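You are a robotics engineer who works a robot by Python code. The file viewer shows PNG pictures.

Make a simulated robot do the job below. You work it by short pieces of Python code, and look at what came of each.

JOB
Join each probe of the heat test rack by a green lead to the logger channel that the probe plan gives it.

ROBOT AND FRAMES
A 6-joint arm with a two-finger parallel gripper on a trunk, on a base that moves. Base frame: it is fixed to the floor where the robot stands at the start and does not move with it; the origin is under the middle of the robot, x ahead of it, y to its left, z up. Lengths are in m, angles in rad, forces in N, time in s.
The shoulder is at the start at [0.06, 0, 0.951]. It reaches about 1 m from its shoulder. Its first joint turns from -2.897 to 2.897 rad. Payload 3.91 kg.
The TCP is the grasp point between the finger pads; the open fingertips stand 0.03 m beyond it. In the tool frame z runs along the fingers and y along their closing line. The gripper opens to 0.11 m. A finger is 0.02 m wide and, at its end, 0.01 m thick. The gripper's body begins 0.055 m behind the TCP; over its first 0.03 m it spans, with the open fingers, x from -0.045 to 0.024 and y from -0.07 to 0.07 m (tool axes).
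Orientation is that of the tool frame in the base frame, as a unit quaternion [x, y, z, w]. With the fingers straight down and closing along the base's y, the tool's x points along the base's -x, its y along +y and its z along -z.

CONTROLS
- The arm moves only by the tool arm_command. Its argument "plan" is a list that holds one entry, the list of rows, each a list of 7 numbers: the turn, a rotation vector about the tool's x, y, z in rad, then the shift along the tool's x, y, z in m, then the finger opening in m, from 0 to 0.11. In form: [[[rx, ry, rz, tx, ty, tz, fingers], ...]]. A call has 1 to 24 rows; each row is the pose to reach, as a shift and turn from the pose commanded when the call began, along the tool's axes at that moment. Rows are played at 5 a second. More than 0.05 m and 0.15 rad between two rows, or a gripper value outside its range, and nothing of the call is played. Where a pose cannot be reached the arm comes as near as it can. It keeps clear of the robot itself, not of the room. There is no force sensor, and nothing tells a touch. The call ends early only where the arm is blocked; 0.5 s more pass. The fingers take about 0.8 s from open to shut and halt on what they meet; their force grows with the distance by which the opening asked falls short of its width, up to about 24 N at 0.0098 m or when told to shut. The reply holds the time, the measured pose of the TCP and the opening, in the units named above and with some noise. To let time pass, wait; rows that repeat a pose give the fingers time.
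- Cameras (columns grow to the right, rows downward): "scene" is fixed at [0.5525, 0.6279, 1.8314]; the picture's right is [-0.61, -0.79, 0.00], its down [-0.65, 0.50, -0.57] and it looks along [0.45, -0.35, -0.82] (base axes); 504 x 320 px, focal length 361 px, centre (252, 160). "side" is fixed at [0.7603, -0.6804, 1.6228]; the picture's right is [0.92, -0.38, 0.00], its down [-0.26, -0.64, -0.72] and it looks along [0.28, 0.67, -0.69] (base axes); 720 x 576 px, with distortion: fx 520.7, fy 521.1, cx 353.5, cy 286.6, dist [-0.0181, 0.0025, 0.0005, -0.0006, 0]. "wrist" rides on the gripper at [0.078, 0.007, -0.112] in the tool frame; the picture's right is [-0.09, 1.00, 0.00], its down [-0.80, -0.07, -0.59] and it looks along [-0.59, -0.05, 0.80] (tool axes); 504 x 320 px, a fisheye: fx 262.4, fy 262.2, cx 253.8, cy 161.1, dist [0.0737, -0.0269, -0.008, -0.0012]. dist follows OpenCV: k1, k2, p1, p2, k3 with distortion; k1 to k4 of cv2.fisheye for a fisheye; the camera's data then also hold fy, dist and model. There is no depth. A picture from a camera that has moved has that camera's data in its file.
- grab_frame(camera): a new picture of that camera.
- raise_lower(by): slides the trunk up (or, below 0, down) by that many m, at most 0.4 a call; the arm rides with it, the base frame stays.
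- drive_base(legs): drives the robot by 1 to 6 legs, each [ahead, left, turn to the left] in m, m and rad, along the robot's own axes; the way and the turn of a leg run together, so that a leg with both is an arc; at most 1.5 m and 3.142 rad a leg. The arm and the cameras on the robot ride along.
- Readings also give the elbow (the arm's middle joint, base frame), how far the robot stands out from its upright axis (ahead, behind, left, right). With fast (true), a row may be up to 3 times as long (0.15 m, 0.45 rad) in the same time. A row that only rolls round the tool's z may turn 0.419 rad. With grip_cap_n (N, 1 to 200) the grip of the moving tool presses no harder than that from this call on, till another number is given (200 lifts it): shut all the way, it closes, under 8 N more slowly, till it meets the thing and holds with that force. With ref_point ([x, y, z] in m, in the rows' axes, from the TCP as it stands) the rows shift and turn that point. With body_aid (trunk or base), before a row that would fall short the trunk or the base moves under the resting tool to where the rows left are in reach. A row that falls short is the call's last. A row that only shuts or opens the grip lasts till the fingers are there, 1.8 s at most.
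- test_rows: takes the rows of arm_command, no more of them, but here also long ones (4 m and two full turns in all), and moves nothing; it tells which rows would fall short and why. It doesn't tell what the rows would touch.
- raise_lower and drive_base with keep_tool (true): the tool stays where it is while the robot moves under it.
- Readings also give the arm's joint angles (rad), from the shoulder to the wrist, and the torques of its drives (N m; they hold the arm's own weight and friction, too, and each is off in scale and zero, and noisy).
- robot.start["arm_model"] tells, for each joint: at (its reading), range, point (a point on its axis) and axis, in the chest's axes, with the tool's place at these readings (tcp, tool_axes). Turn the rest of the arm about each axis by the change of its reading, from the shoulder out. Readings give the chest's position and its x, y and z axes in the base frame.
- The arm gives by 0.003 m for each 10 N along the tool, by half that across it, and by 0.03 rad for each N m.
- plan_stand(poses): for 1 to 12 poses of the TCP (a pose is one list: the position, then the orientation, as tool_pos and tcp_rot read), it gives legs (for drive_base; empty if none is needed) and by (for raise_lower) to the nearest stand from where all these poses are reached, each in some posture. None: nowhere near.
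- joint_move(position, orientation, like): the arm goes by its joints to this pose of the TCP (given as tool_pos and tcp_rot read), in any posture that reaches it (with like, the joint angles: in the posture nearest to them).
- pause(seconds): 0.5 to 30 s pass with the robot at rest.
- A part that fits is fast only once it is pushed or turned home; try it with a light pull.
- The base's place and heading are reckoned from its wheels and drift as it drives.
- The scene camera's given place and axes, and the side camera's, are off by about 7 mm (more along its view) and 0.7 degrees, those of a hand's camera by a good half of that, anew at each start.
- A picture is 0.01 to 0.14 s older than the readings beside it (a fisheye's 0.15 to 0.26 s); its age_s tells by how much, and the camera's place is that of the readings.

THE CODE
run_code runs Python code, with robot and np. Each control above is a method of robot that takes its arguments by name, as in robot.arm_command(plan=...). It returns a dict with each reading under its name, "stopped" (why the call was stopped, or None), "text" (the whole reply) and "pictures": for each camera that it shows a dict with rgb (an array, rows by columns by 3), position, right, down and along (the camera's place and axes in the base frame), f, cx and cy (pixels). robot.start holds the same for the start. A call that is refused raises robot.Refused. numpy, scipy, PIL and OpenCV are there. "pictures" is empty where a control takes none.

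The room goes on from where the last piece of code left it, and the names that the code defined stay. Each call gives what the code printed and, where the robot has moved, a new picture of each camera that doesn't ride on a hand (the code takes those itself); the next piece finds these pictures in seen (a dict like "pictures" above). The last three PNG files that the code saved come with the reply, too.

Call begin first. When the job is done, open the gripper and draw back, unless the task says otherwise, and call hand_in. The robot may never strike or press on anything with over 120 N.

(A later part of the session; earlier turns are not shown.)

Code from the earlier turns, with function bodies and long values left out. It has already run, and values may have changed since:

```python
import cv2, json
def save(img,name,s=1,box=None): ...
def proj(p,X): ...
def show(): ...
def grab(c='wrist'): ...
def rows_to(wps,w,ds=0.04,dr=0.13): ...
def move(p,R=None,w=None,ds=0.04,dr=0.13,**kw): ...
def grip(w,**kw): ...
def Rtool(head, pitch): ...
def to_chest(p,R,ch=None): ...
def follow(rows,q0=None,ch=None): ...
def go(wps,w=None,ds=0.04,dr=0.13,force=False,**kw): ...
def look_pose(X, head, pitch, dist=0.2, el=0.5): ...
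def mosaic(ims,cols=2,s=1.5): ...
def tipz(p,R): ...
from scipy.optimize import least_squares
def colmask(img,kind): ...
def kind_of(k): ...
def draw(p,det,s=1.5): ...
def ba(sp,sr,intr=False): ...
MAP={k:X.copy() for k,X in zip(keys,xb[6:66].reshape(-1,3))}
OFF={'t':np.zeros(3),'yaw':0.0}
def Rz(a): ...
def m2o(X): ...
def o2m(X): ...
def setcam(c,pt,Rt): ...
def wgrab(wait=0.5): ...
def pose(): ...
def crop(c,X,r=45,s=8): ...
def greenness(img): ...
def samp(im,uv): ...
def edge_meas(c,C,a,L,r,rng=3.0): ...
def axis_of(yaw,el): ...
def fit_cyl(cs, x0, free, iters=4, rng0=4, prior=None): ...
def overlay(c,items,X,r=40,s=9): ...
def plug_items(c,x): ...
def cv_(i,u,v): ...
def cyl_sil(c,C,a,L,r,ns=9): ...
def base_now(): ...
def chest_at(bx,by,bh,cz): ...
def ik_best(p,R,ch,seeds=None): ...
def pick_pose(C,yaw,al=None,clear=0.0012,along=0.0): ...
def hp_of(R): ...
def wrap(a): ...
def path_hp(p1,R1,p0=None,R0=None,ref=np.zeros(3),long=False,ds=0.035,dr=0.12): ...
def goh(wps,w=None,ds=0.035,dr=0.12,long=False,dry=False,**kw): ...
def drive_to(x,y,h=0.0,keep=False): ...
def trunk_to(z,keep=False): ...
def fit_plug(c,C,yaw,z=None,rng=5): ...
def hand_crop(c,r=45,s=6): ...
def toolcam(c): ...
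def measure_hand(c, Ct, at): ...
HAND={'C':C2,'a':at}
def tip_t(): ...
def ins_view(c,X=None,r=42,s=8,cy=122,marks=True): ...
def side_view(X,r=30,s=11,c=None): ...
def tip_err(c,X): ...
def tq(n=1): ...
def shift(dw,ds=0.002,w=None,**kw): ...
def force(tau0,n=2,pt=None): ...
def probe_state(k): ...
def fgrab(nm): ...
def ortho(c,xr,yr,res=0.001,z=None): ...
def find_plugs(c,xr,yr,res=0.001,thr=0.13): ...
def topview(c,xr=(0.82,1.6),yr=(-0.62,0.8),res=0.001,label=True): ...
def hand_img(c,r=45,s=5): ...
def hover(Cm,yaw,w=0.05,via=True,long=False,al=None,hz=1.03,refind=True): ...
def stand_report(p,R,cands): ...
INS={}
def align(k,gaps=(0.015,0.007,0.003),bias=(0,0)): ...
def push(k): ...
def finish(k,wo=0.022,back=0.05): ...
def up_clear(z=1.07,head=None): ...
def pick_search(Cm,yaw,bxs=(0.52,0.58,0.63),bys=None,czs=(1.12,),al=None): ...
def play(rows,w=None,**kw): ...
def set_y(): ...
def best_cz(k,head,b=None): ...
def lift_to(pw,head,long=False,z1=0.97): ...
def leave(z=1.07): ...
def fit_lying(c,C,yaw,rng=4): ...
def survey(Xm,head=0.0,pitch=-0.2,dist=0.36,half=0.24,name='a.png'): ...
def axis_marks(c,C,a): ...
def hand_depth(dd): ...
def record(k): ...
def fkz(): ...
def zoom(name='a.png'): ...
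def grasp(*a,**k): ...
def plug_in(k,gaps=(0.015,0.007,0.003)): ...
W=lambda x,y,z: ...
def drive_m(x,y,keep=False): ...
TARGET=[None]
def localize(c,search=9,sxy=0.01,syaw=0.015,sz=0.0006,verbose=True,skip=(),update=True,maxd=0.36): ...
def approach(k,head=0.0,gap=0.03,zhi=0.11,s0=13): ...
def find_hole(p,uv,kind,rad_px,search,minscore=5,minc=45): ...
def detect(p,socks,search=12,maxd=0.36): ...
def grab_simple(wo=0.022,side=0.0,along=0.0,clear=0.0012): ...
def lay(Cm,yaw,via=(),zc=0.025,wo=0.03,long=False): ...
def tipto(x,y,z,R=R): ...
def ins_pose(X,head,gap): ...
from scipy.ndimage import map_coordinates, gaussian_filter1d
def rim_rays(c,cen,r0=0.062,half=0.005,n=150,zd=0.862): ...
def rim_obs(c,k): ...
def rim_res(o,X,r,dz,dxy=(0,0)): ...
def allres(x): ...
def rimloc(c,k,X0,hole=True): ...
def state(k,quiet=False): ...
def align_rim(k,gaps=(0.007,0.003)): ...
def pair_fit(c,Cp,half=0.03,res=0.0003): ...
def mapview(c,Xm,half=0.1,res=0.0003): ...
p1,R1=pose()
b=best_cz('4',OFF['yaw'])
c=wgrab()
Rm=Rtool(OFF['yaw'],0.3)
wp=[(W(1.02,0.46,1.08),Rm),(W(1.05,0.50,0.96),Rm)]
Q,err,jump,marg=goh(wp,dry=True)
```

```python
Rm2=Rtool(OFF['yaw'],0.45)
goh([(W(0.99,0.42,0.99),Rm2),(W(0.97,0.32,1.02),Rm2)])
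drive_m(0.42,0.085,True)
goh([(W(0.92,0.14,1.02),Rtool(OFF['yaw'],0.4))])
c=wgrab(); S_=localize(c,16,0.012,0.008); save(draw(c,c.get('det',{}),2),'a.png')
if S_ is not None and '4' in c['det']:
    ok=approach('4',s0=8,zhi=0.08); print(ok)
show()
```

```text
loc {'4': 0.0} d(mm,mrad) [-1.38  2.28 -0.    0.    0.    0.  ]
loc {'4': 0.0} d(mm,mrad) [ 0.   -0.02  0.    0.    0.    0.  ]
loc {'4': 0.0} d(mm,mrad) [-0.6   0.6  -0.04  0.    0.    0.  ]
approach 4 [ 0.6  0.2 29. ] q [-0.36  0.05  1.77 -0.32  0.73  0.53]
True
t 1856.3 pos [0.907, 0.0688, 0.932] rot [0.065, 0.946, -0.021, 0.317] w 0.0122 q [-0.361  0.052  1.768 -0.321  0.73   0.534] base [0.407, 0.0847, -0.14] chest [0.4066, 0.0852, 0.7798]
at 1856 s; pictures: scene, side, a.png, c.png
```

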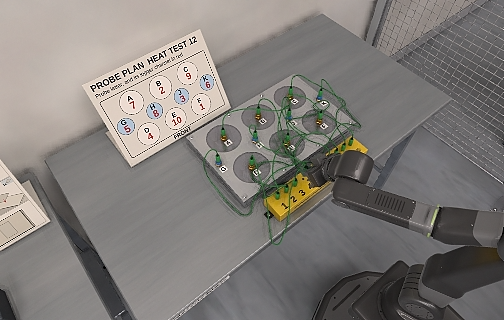

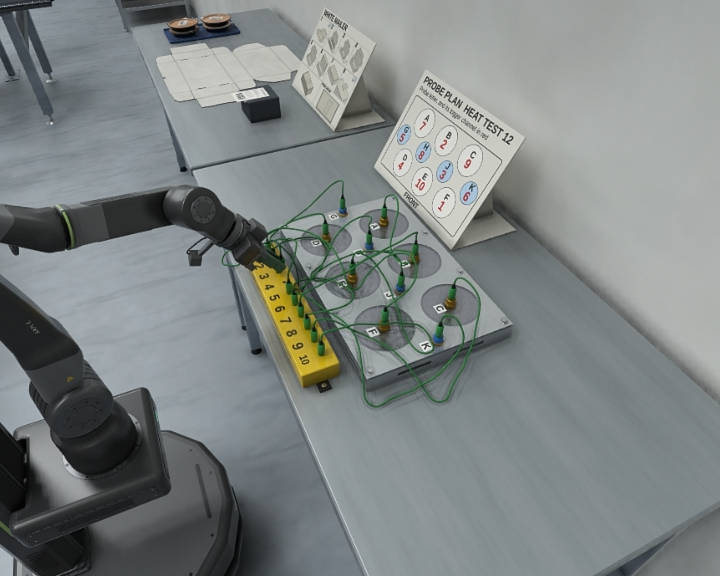

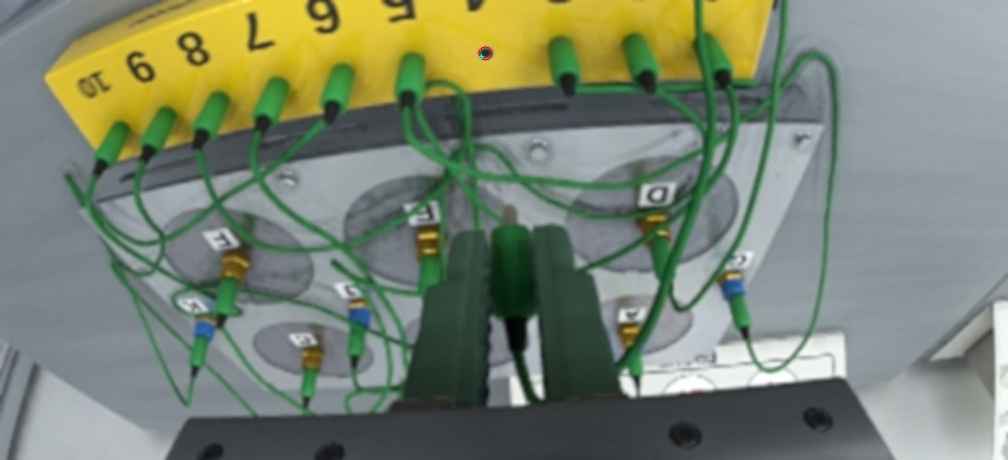

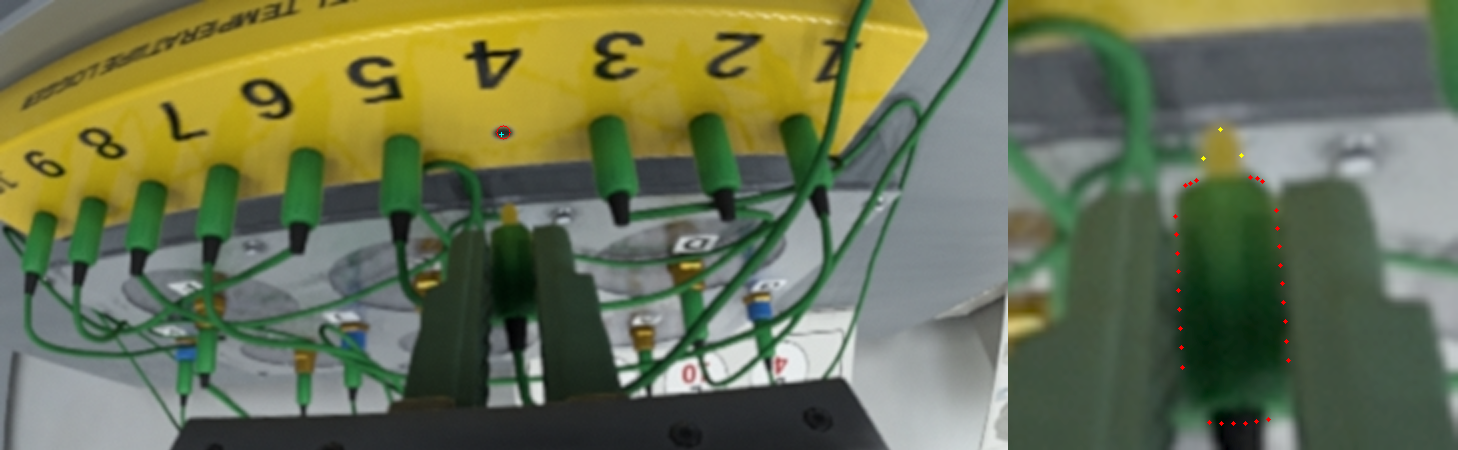

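```python
def edge_at(c,P,dirv,half=0.003):
    im=c['rgb'].astype(float); R_=im[...,0]
    ts=np.linspace(-half,half,49); uv=proj(c,P+ts[:,None]*dirv)
    if uv.min()<2 or uv[:,0].max()>501: return None
    v=map_coordinates(R_,[uv[:,1],uv[:,0]],order=3); lo,hi=v[:6].mean(),v[-6:].mean()
    if hi-lo<45: return None
    dv=gaussian_filter1d(v,3,order=1,mode='nearest'); i=int(dv.argmax())
    if i<5 or i>43: return None
    t=ts[i]+0.5*(dv[i-1]-dv[i+1])/(dv[i-1]-2*dv[i]+dv[i+1])*(ts[1]-ts[0])
    return P+t*dirv
def plug_obs(c,X4,ks=('2','3','5','6','7')):
    out=[]
    for k in ks:
        off=Rz(OFF['yaw'])@(MAP[k]-MAP['4']); X=X4+off; d=X-c['position']; d[2]=0; d/=np.linalg.norm(d); n=np.array([-d[1],d[0],0])
        for h in (0.002,0.004,0.006):
            es=[edge_at(c,X+[0,0,h]+s*n*0.0065,s*n) for s in (1,-1)]
            if all(e is not None for e in es): out.append(('side',off,(es[0]+es[1])/2-c['position'],k))
        e=edge_at(c,X-d*0.0065,-d,0.006)
        if e is not None: out.append(('foot',off,e-c['position'],k))
    return out
def plug_res(c,obs,X,dyaw,foot):
    r=[]
    for typ,off,ray,k in obs:
        Y=X+Rz(dyaw)@off-c['position']
        if typ=='side': r.append((Y[0]*ray[1]-Y[1]*ray[0])/np.hypot(ray[0],ray[1])/0.0003)
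        else:
            P=ray*Y[2]/ray[2]; r.append((np.hypot(*Y[:2])-np.hypot(*P[:2])-foot)/0.0004)
    return np.array(r)
OB4=[]
for g,dx in [(0.03,0),(0.04,-0.012),(0.025,-0.008),(0.03,0.0),(0.02,-0.004),(0.015,0)]:
    if len(OB4): goh([ins_pose(m2o(MAP['4'])+[dx,0,0],OFF['yaw'],g)],ds=0.01)
    c=wgrab(); S_=localize(c,6,0.003,0.003,verbose=False)
    if S_ is None: print('none'); continue
    OB4.append(dict(c=c,X=S_['4'],uv=np.array(c['det']['4'][0]),obs=plug_obs(c,S_['4']))); print(g,len(OB4[-1]['obs']))
def allres4(x):
    out=[]
    for i,o in enumerate(OB4):
        X=o['X']+x[1+4*i:4+4*i]; out+=[plug_res(o['c'],o['obs'],X,x[4+4*i],0.0065+x[0]),(proj(o['c'],X)[0]-o['uv'])/0.12,[(X[2]-0.862)/0.002,x[4+4*i]/0.02]]
    return np.concatenate(out)
s=least_squares(allres4,np.zeros(1+4*len(OB4)),loss='soft_l1',f_scale=1.5,x_scale=1e-3)
FOOT=0.0065+s.x[0]; print('foot',FOOT,'rms',np.sqrt(np.mean(s.fun**2)))
for i,o in enumerate(OB4):
    X=o['X']+s.x[1+4*i:4+4*i]; print(np.round(X*1e3,2),np.round(s.x[1+4*i:5+4*i]*1e3,2),'tip',np.round(tip_err(o['c'],X)*1e3,2))
o=OB4[-1]; im=cv2.resize(o['c']['rgb'],None,fx=3,fy=3,interpolation=cv2.INTER_CUBIC)
for uv in proj(o['c'],o['c']['position']+np.array([q[2] for q in o['obs']])): cv2.circle(im,(int(uv[0]*3+1.5),int(uv[1]*3+1.5)),2,(255,0,0),-1)
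save(im[:640],'c.png')
```

```text
0.03 19
0.04 20
0.025 19
0.03 19
0.02 19
0.015 19
foot 0.005867671557630427 rms 0.3468484525975975
[926.98  66.62 861.94] [  0.05  -0.03  -0.05 -20.29] tip [ 0.7   0.22 29.01]
[927.55  67.26 861.46] [  0.69  -0.13  -0.53 -18.37] tip [-11.37  -0.69  40.56]
[926.56  66.09 861.36] [  0.86  -0.16  -0.58 -19.73] tip [-9.41 -0.02 24.55]
[926.94  66.64 861.42] [  0.8   -0.16  -0.6  -19.64] tip [-1.01  0.35 31.23]
[926.75  67.05 861.83] [  0.27  -0.06  -0.19 -18.78] tip [-4.38 -0.46 21.09]
[926.85  67.12 860.92] [  1.48  -0.27  -1.02 -19.97] tip [-0.54 -0.13 15.74]
at 1863 s; pictures: scene, side, c.png
```

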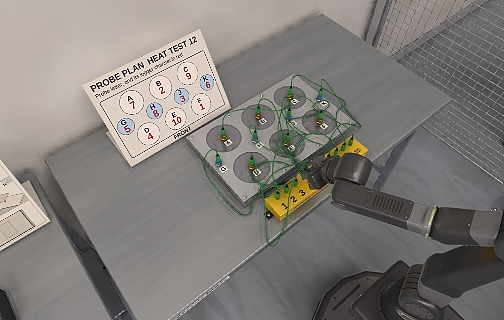

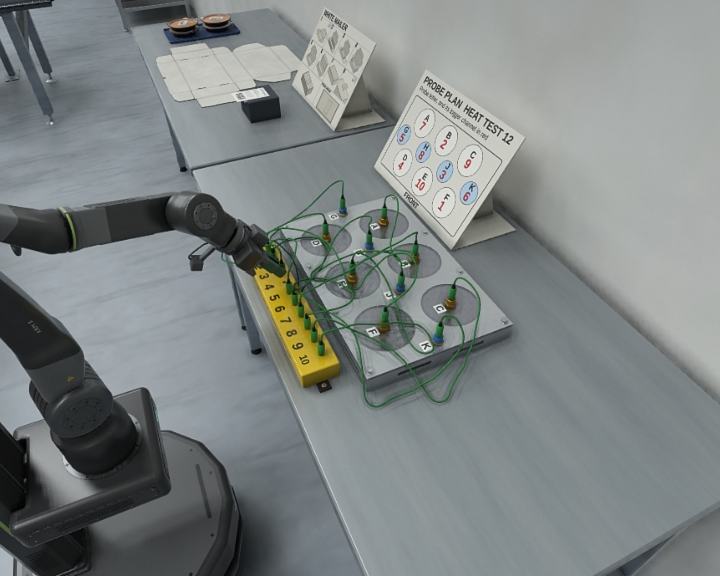

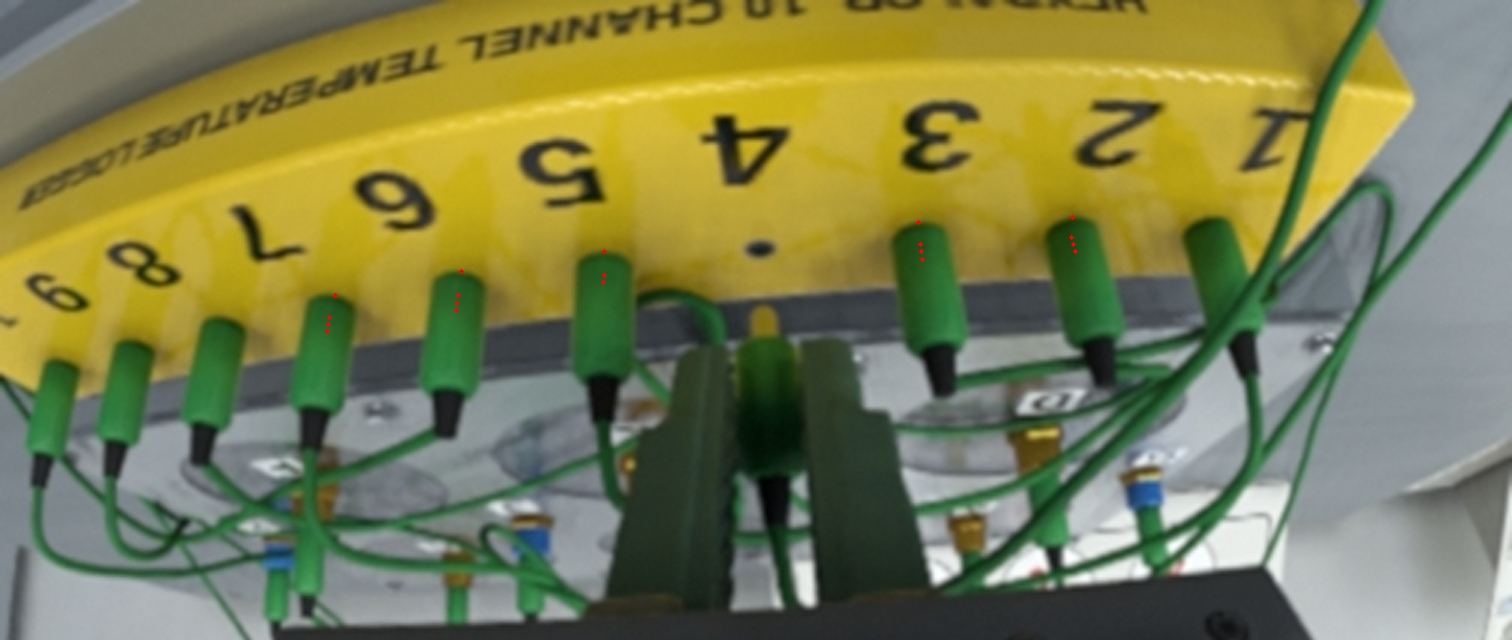

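```python
X4=OB4[-1]['X']+s.x[-4:-1]
c0=o2m(X4); OFF['yaw']+=float(np.mean(s.x[4::4])); OFF['t']=np.array([X4[0],X4[1],0])-Rz(OFF['yaw'])@np.array([MAP['4'][0],MAP['4'][1],0])
print(m2o(MAP['4']),X4,OFF)
_rimloc=rimloc
def rimloc(c,k,X0,hole=True):
    if k!='4': return _rimloc(c,k,X0,hole)
    uv=None
    if hole:
        S_=localize(c,5,0.003,0.003,verbose=False)
        if S_ is not None and k in c['det']: uv=np.array(c['det'][k][0]); X0=S_[k]
    X=np.array(X0)
    for it in range(2):
        obs=plug_obs(c,X)
        if len(obs)<8: return X,uv is not None,0
        def res(x):
            return np.r_[plug_res(c,obs,X+x[:3],x[3],FOOT),(proj(c,X+x[:3])[0]-uv)/0.12 if uv is not None else [],(X+x[:3]-X0)/0.002,x[3]/0.004]
        X=X+least_squares(res,np.zeros(4),loss='soft_l1',f_scale=1.5,x_scale=1e-3).x[:3]
    return X,uv is not None,len(obs)
def state(k,quiet=False):
    c=wgrab(); X,h,n=rimloc(c,k,INS['S'][k],hole=False); e=tip_err(c,X); F=force(INS['tau0'])
    if not quiet: print('  tip',np.round(e*1e3,2),'F',np.round(F,1),'refs',n)
    INS['last']=(c,X); return c,X,e,F
ok=align_rim('4',gaps=(0.007,0.003)); print(ok)
if ok:
    ok=push('4'); print(ok)
    if ok: ok=finish('4'); print(ok)
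c=wgrab(); save(c['rgb'][:220],'c.png',3)
show()
```

```text
[0.9268 0.0671 0.862 ] [0.9268 0.0671 0.8609] {'t': array([-0.0226,  0.0831,  0.    ]), 'yaw': np.float64(-0.15783518149058873)}
 gap 0.007 tip [0.17 0.08 6.67] True 19
 gap 0.003 tip [-0.02 -0.31  3.3 ] True 19
True
  tip [ 0.1   0.09 -0.39] F [ 1.5 -1.7  1. ] refs 19
  tip [ 0.24  0.13 -2.59] F [ 0.8 -1.8  3. ] refs 19
  tip [ 0.28  0.07 -4.4 ] F [ 0.6 -2.9  6.2] refs 19
  tip [ 0.23  0.11 -5.67] F [ 0.6 -3.5 10.3] refs 18
  tip [ 0.24  0.05 -9.86] F [ 0.9 -3.5  8.4] refs 19
  tip [ 0.27  0.11 -9.87] F [ 1.2 -5.3 13.9] refs 19
True
  tip [ 0.21  0.09 -9.86] F [ 0.2 -1.4  2.8] refs 19
  tip [ 0.18  0.08 -9.78] F [-1.6  1.8 -9.2] refs 19
  pull test -9.2 N, rose 0.1 mm -> True
  tip [ 0.54  0.12 -9.93] F [-0.4 -7.3 16.6] refs 19
True
t 1886.6 pos [0.8781, 0.0738, 0.9446] rot [0.065, 0.945, -0.023, 0.319] w 0.0214 q [-0.4   -0.031  1.806 -0.34   0.782  0.567] base [0.407, 0.0847, -0.14] chest [0.4063, 0.0861, 0.7805]
at 1887 s; pictures: scene, side, a.png, c.png
```

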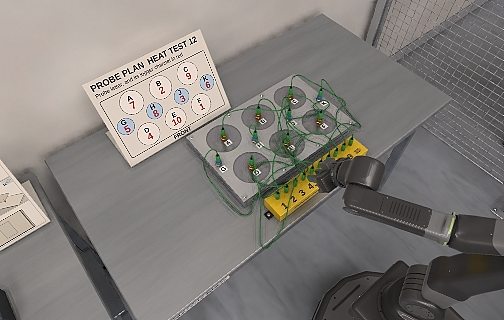

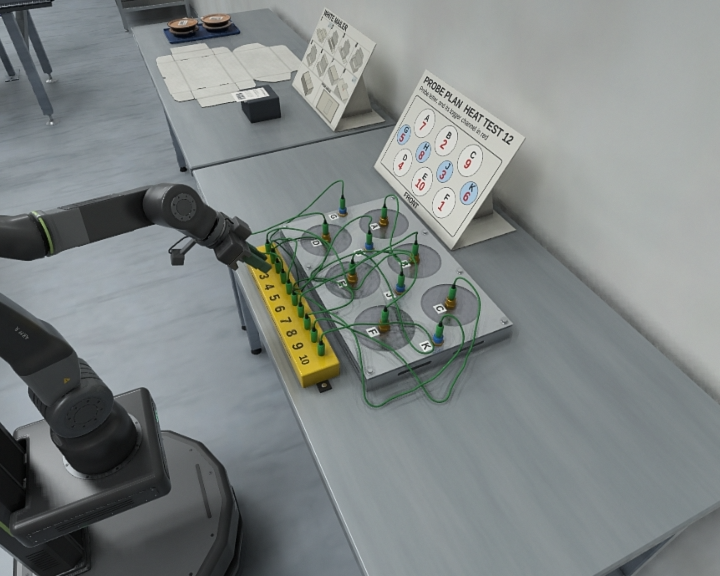

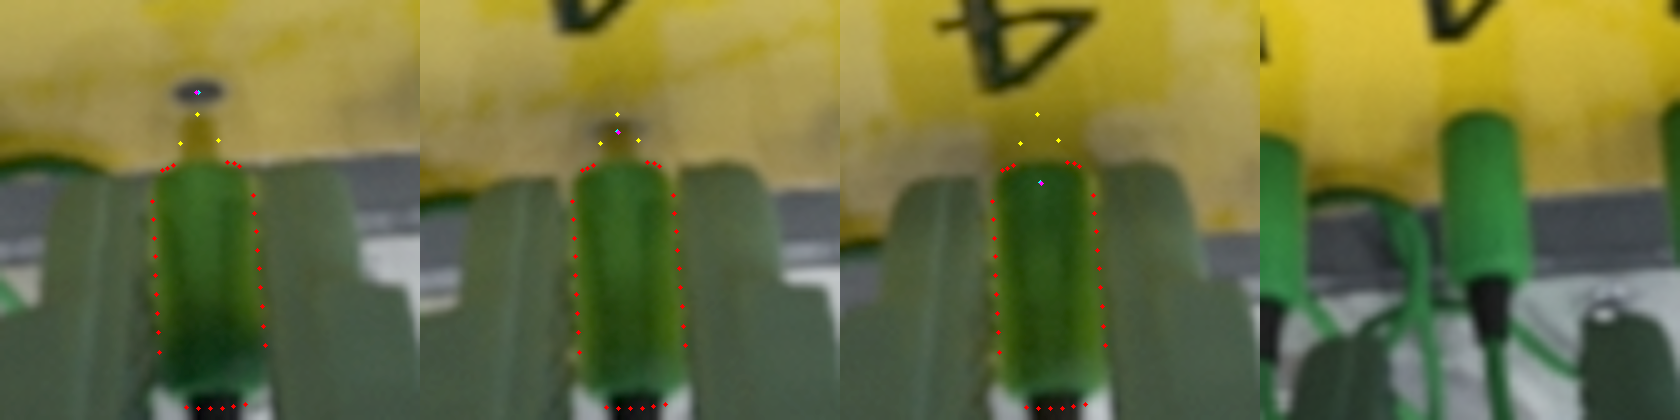

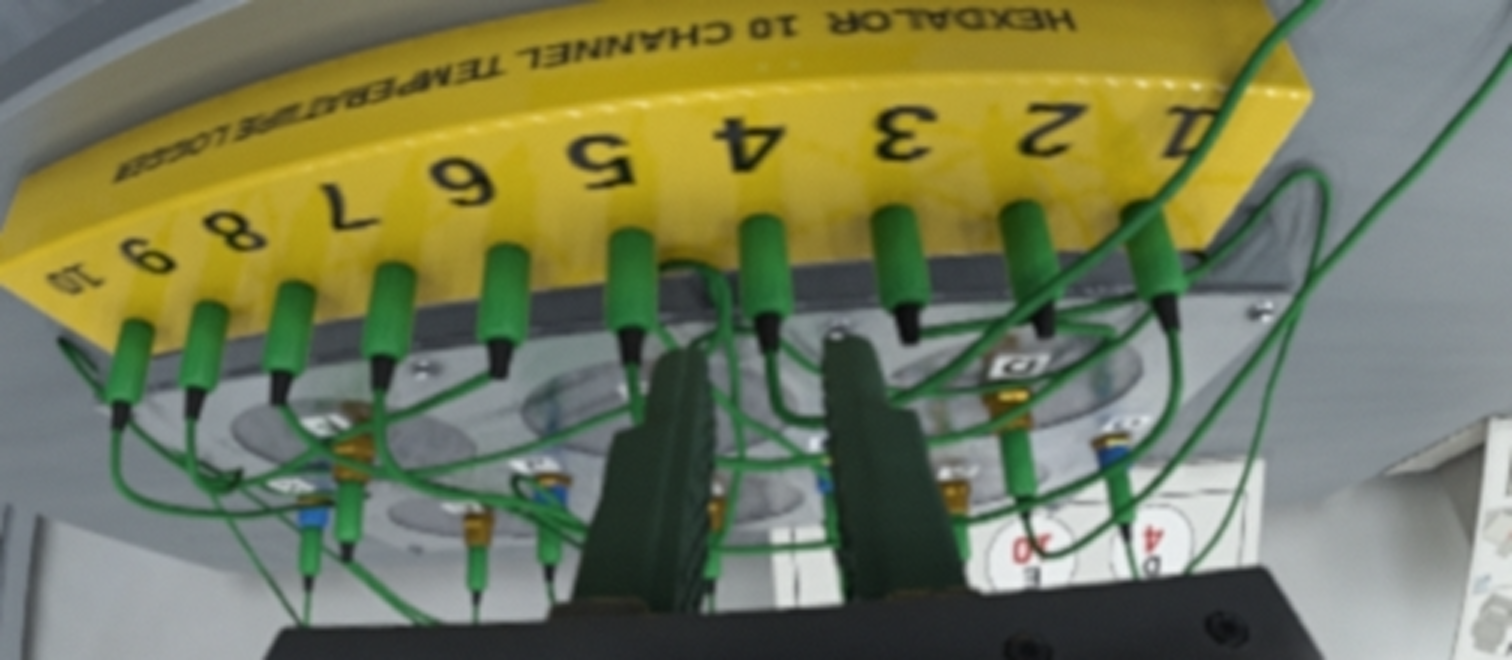

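```python
record('4'); leave(1.14); trunk_to(1.12,keep=True); TARGET[0]=None
drive_m(0.5,0.085)
p,R=look_pose(W(1.12,0.085,0.88),OFF['yaw'],-0.25,0.42,0.5); print(o2m(p))
goh([(p,R)],w=0.11)
c=wgrab(); save(c['rgb'][::-1,::-1].copy(),'a.png',3)
zoom('b.png'); show()
```

```text
rec ('4', array([-0.0052,  0.0008,  0.0258]), np.float64(30.548667044216874), np.float64(41.414360182482596), array([ 0.5447,  0.1161, -9.9297]))
[1.064  0.078  1.1591]
t 1897.6 pos [1.0401, -0.0088, 1.1585] rot [0.079, 0.989, 0.01, -0.122] w 0.11 q [-0.087  0.632  1.189  0.026  1.564  0.099] base [0.4833, 0.0871, -0.152] chest [0.4843, 0.0903, 1.1214]
at 1898 s; pictures: scene, side, a.png, b.png
```

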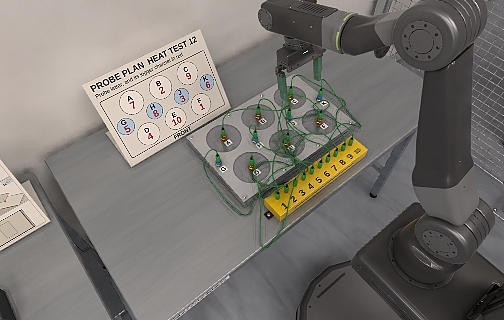

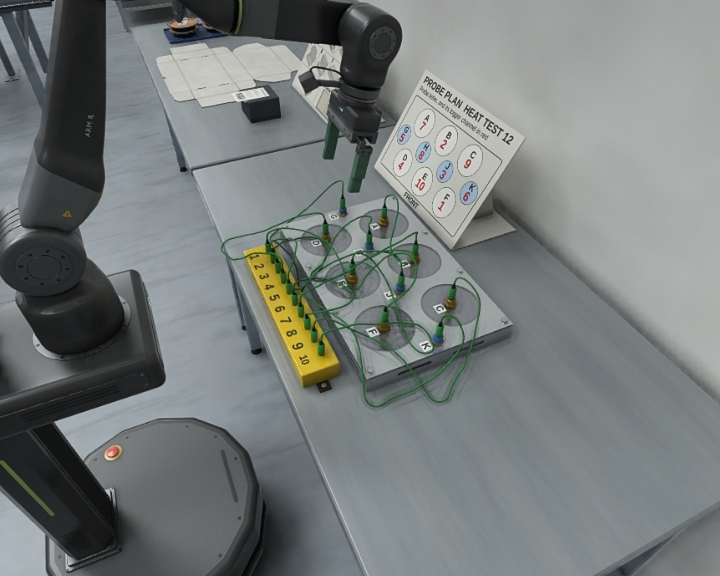

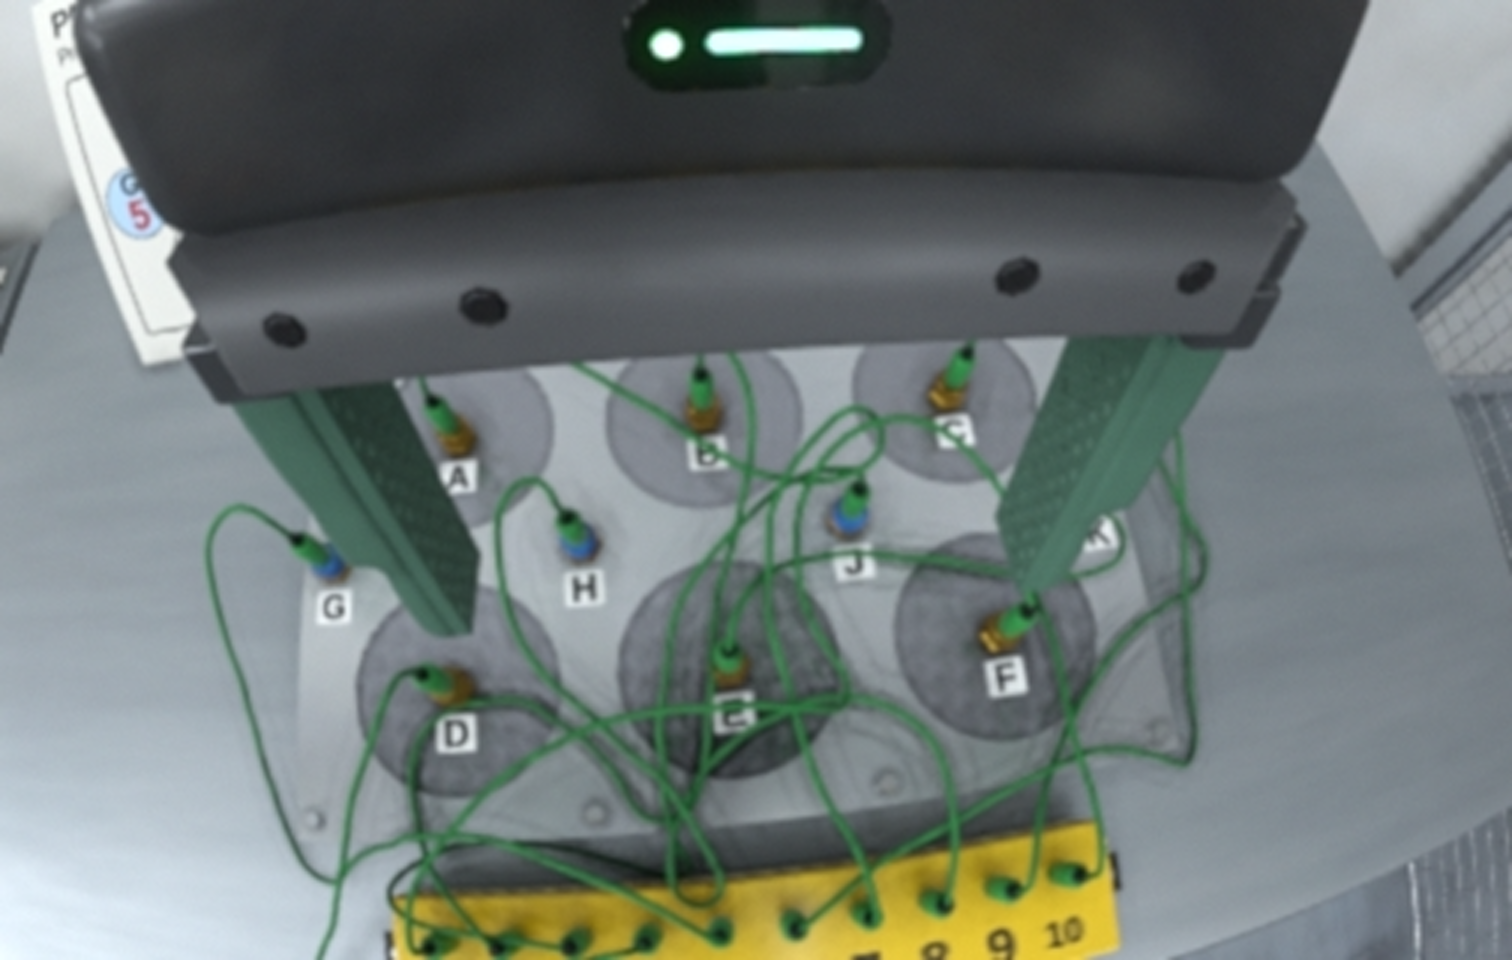

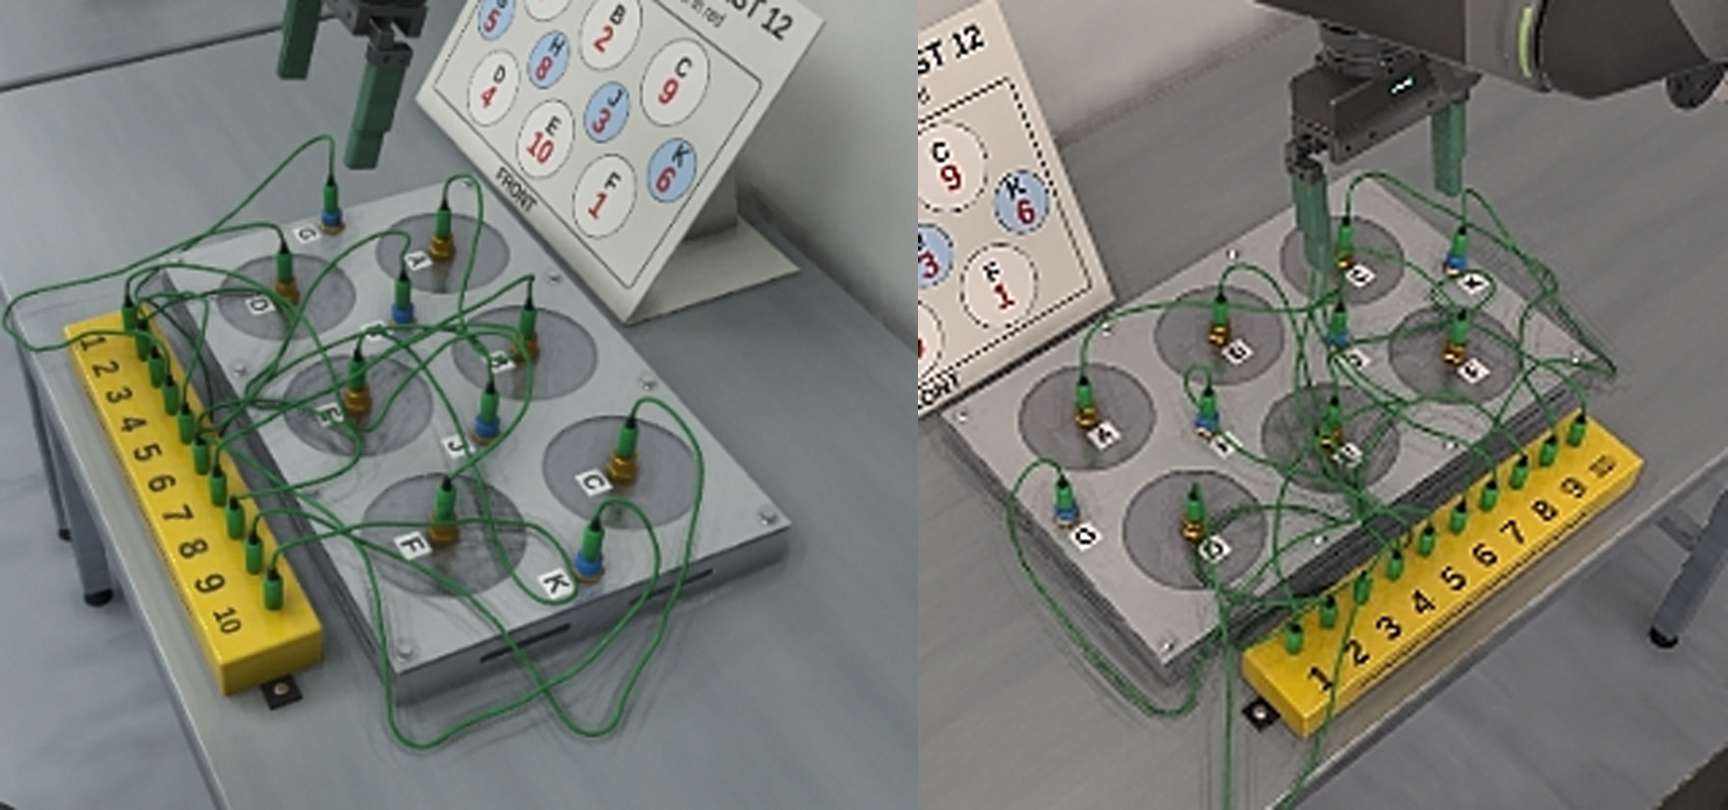

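```python
ims=[]; VIEWS=[]
for y in (0.26,0.09,-0.08):
    goh([(W(1.09,y,1.06),Rtool(OFF['yaw'],0.45))],w=0.11)
    c=wgrab(); VIEWS.append(c); ims.append(cv2.resize(c['rgb'][:200][::-1,::-1].copy(),None,fx=3,fy=3,interpolation=cv2.INTER_CUBIC))
save(np.vstack(ims[:2]),'a.png'); save(ims[2],'b.png')
goh([(W(1.05,0.3,1.10),Rtool(OFF['yaw'],0.9))],w=0.11)
c=wgrab(); save(c['rgb'][:200][::-1,::-1].copy(),'c.png',3); show()
```

```text
Traceback (most recent call last):
  File "code135", line 6, in <module>
    goh([(W(1.05,0.3,1.10),Rtool(OFF['yaw'],0.9))],w=0.11)
    ~~~^^^^^^^^^^^^^^^^^^^^^^^^^^^^^^^^^^^^^^^^^^^^^^^^^^^
  File "code15", line 20, in goh
    if err>2e-3 or jump>0.6: raise RuntimeError(f'path not ok err {err:.4f} jump {jump:.2f} marg {marg:.2f} q {Q[-1]}')
                             ^^^^^^^^^^^^^^^^^^^^^^^^^^^^^^^^^^^^^^^^^^^^^^^^^^^^^^^^^^^^^^^^^^^^^^^^^^^^^^^^^^^^^^^^^^
RuntimeError: path not ok err 0.0169 jump 1.95 marg 0.12 q [-0.4807  0.5368  1.9795 -2.0509  0.4336  2.4156]
at 1904 s; pictures: scene, side, a.png, b.png
```

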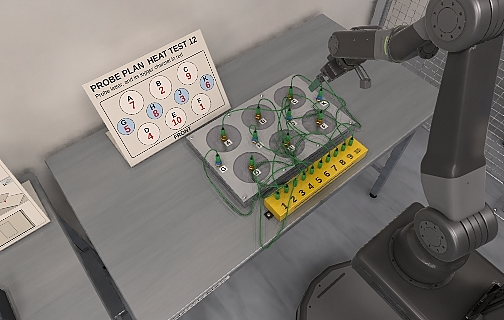

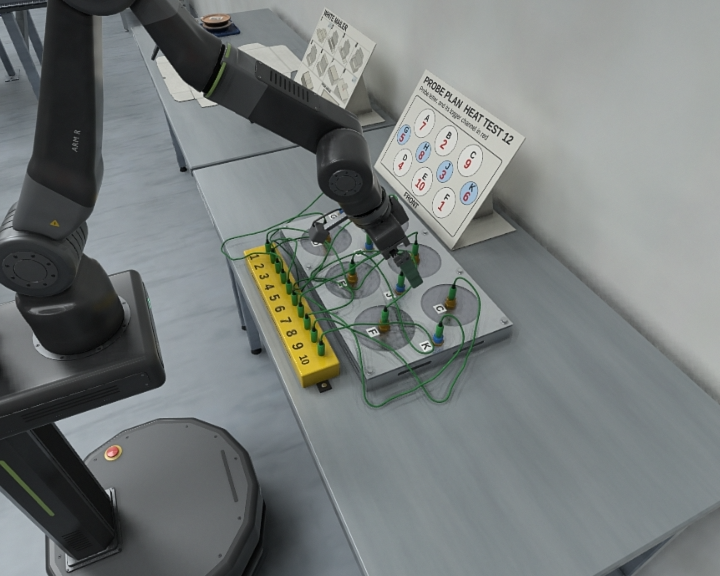

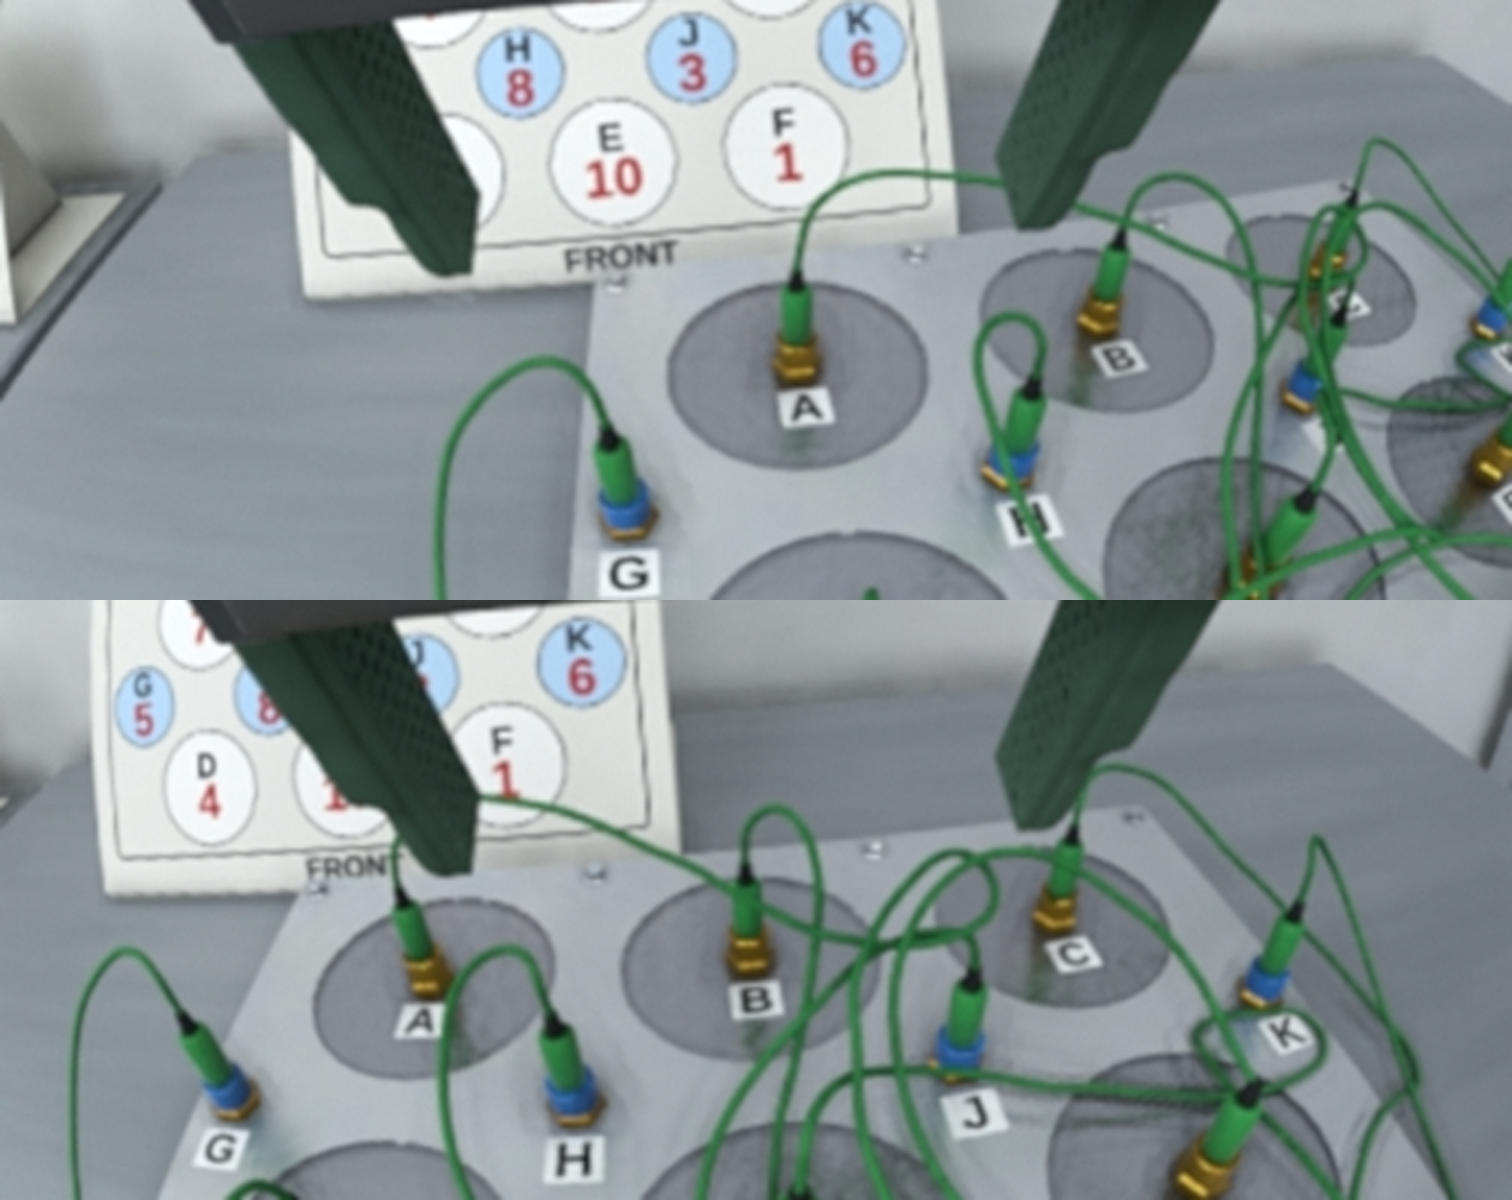

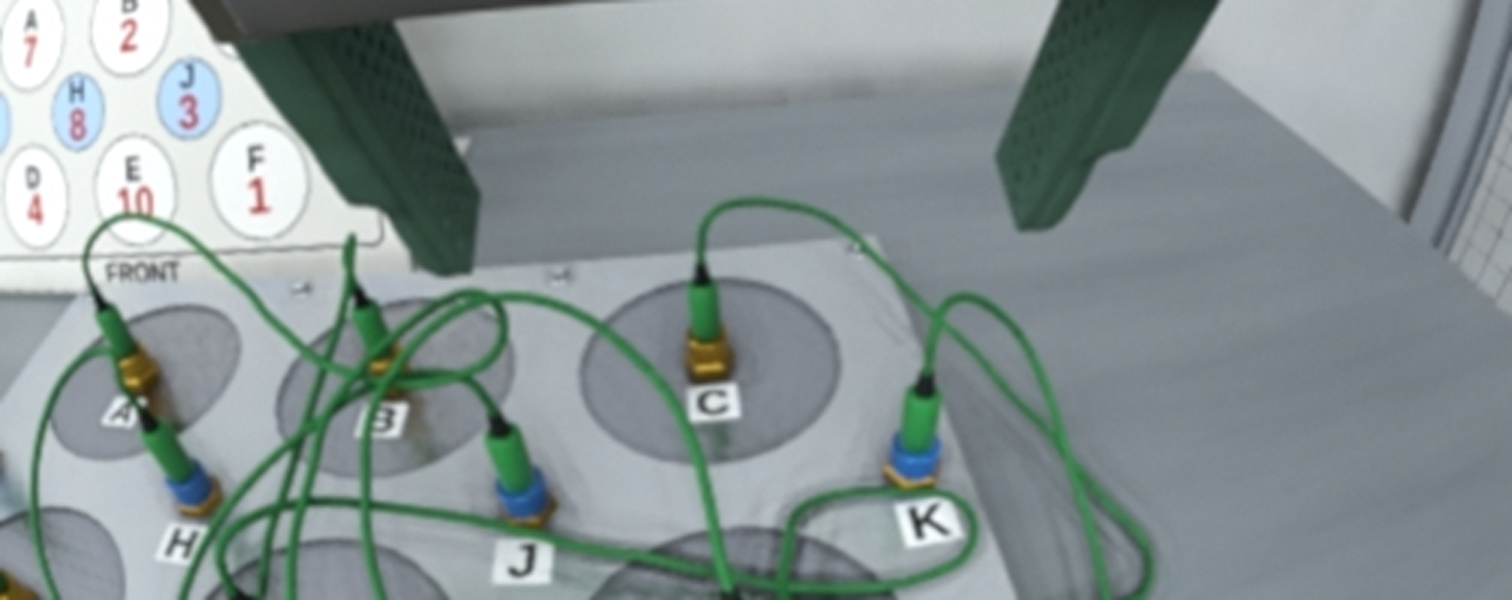

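```python
goh([(W(0.99,0.085,1.07),Rtool(OFF['yaw'],0.35))],w=0.11)
c=wgrab(); save(c['rgb'][:200][::-1,::-1].copy(),'c.png',3)
goh([(W(0.96,0.085,1.22),Rtool(OFF['yaw'],0.0))],w=0.11)
drive_m(0.2,0.085); robot.pause(seconds=3); show()
a=robot.start['pictures']['side']['rgb']; b=fgrab('side')['rgb']
save(np.hstack([a,b]),'a.png'); zoom('b.png')
```

```text
t 1910.7 pos [0.6429, 0.0561, 1.2182] rot [0.085, 0.996, -0.002, 0.0] w 0.11 q [-0.145  0.243  1.545 -0.003  1.353  0.161] base [0.1887, 0.1339, -0.153] chest [0.1864, 0.1348, 1.1195]
at 1914 s; pictures: scene, side, c.png, a.png, b.png
```

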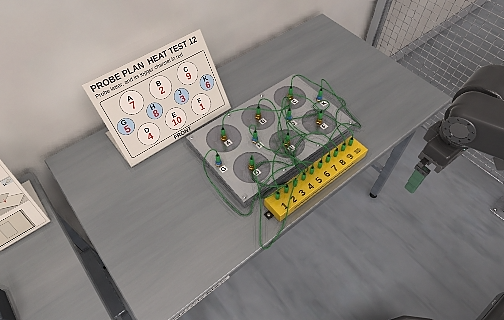

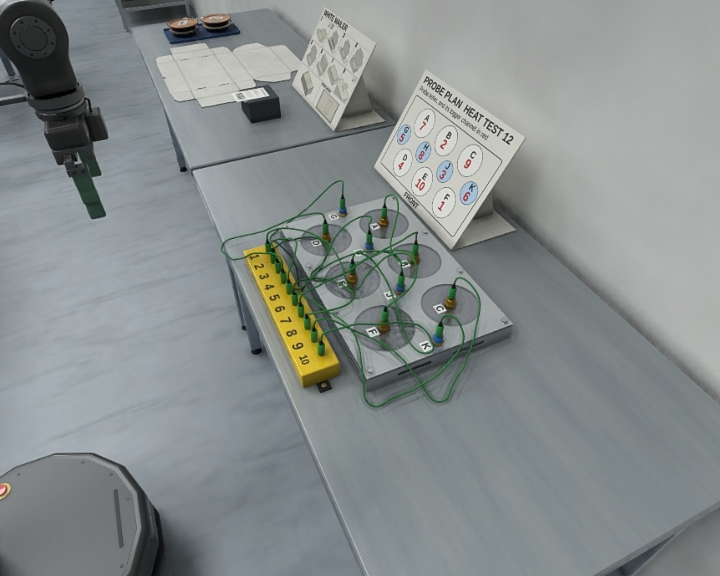

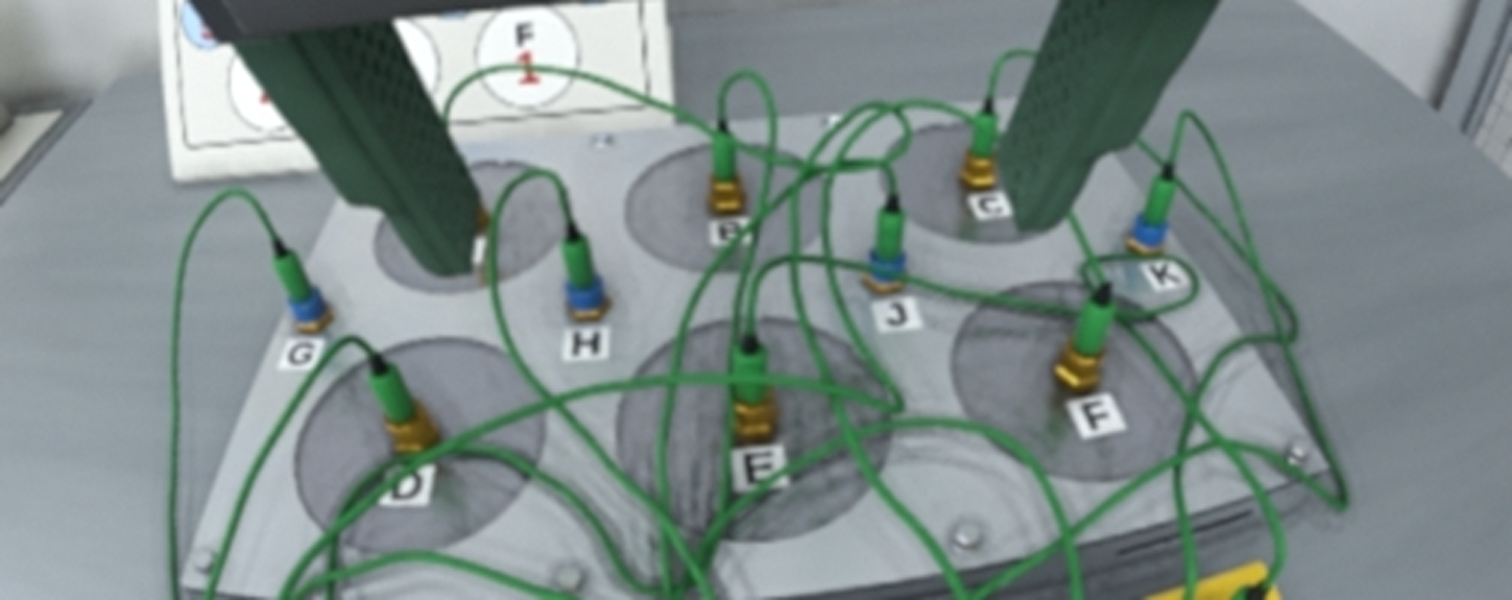

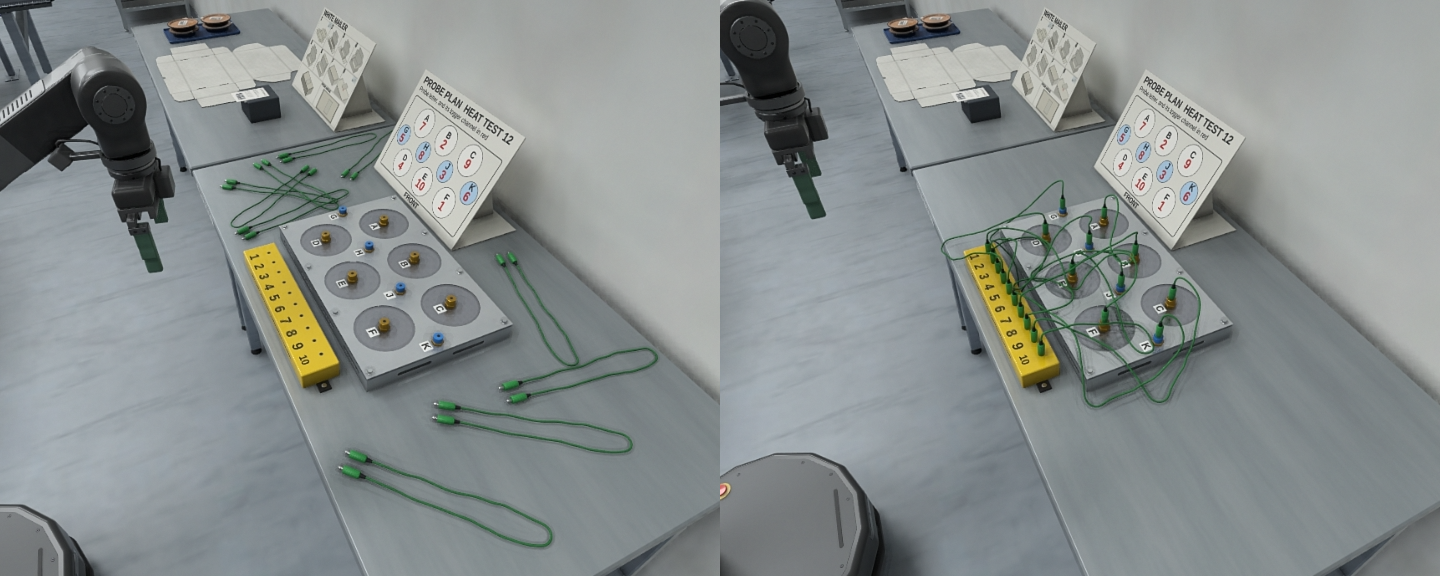

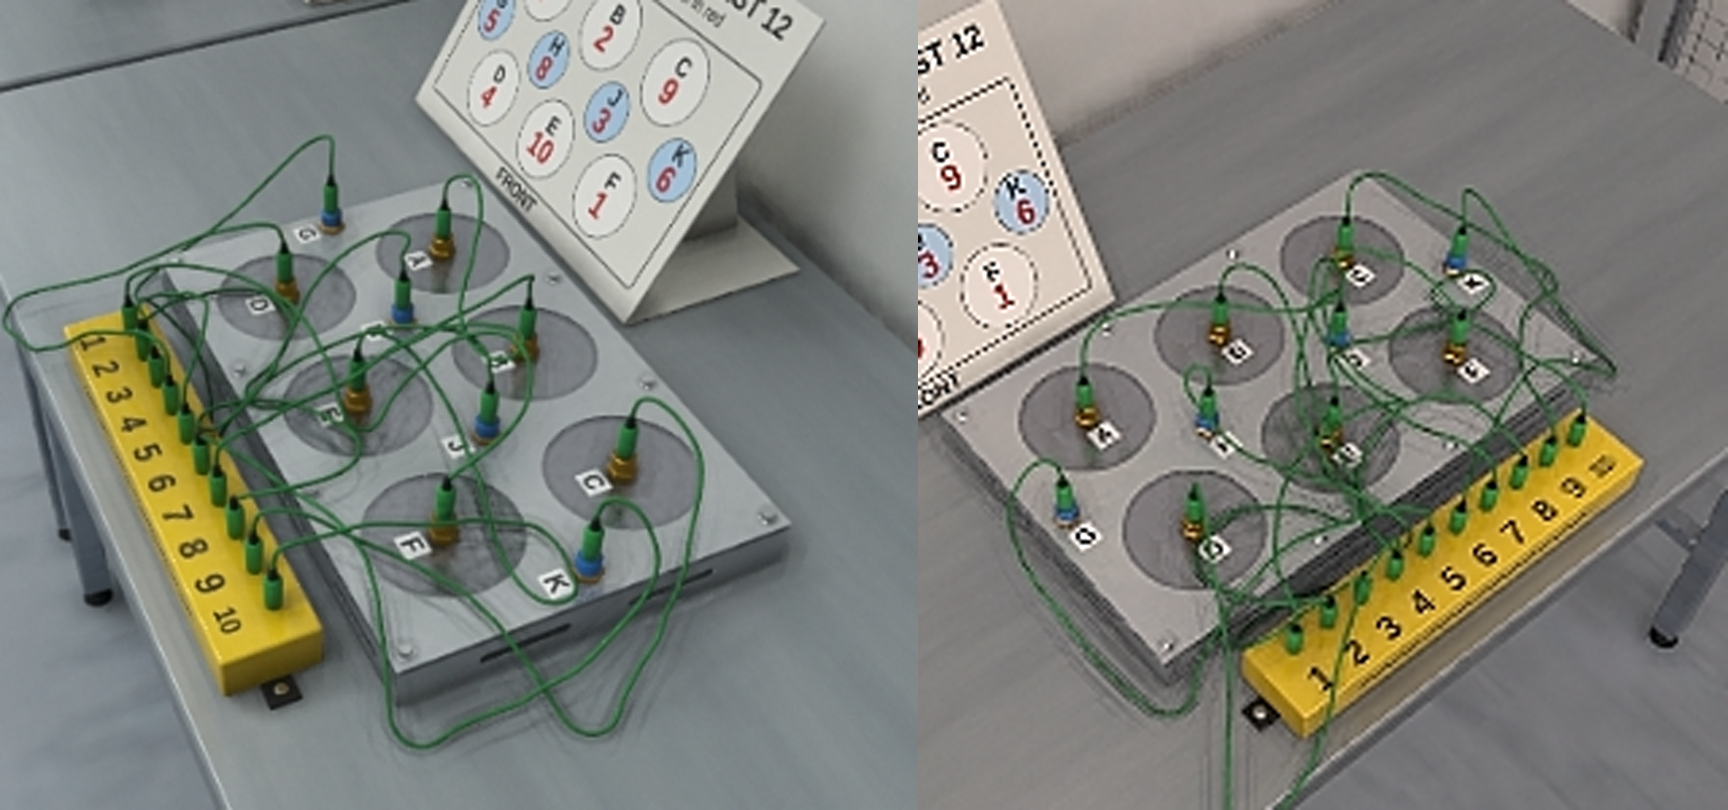

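Request:
hand_in()

```text
Handed in.
```

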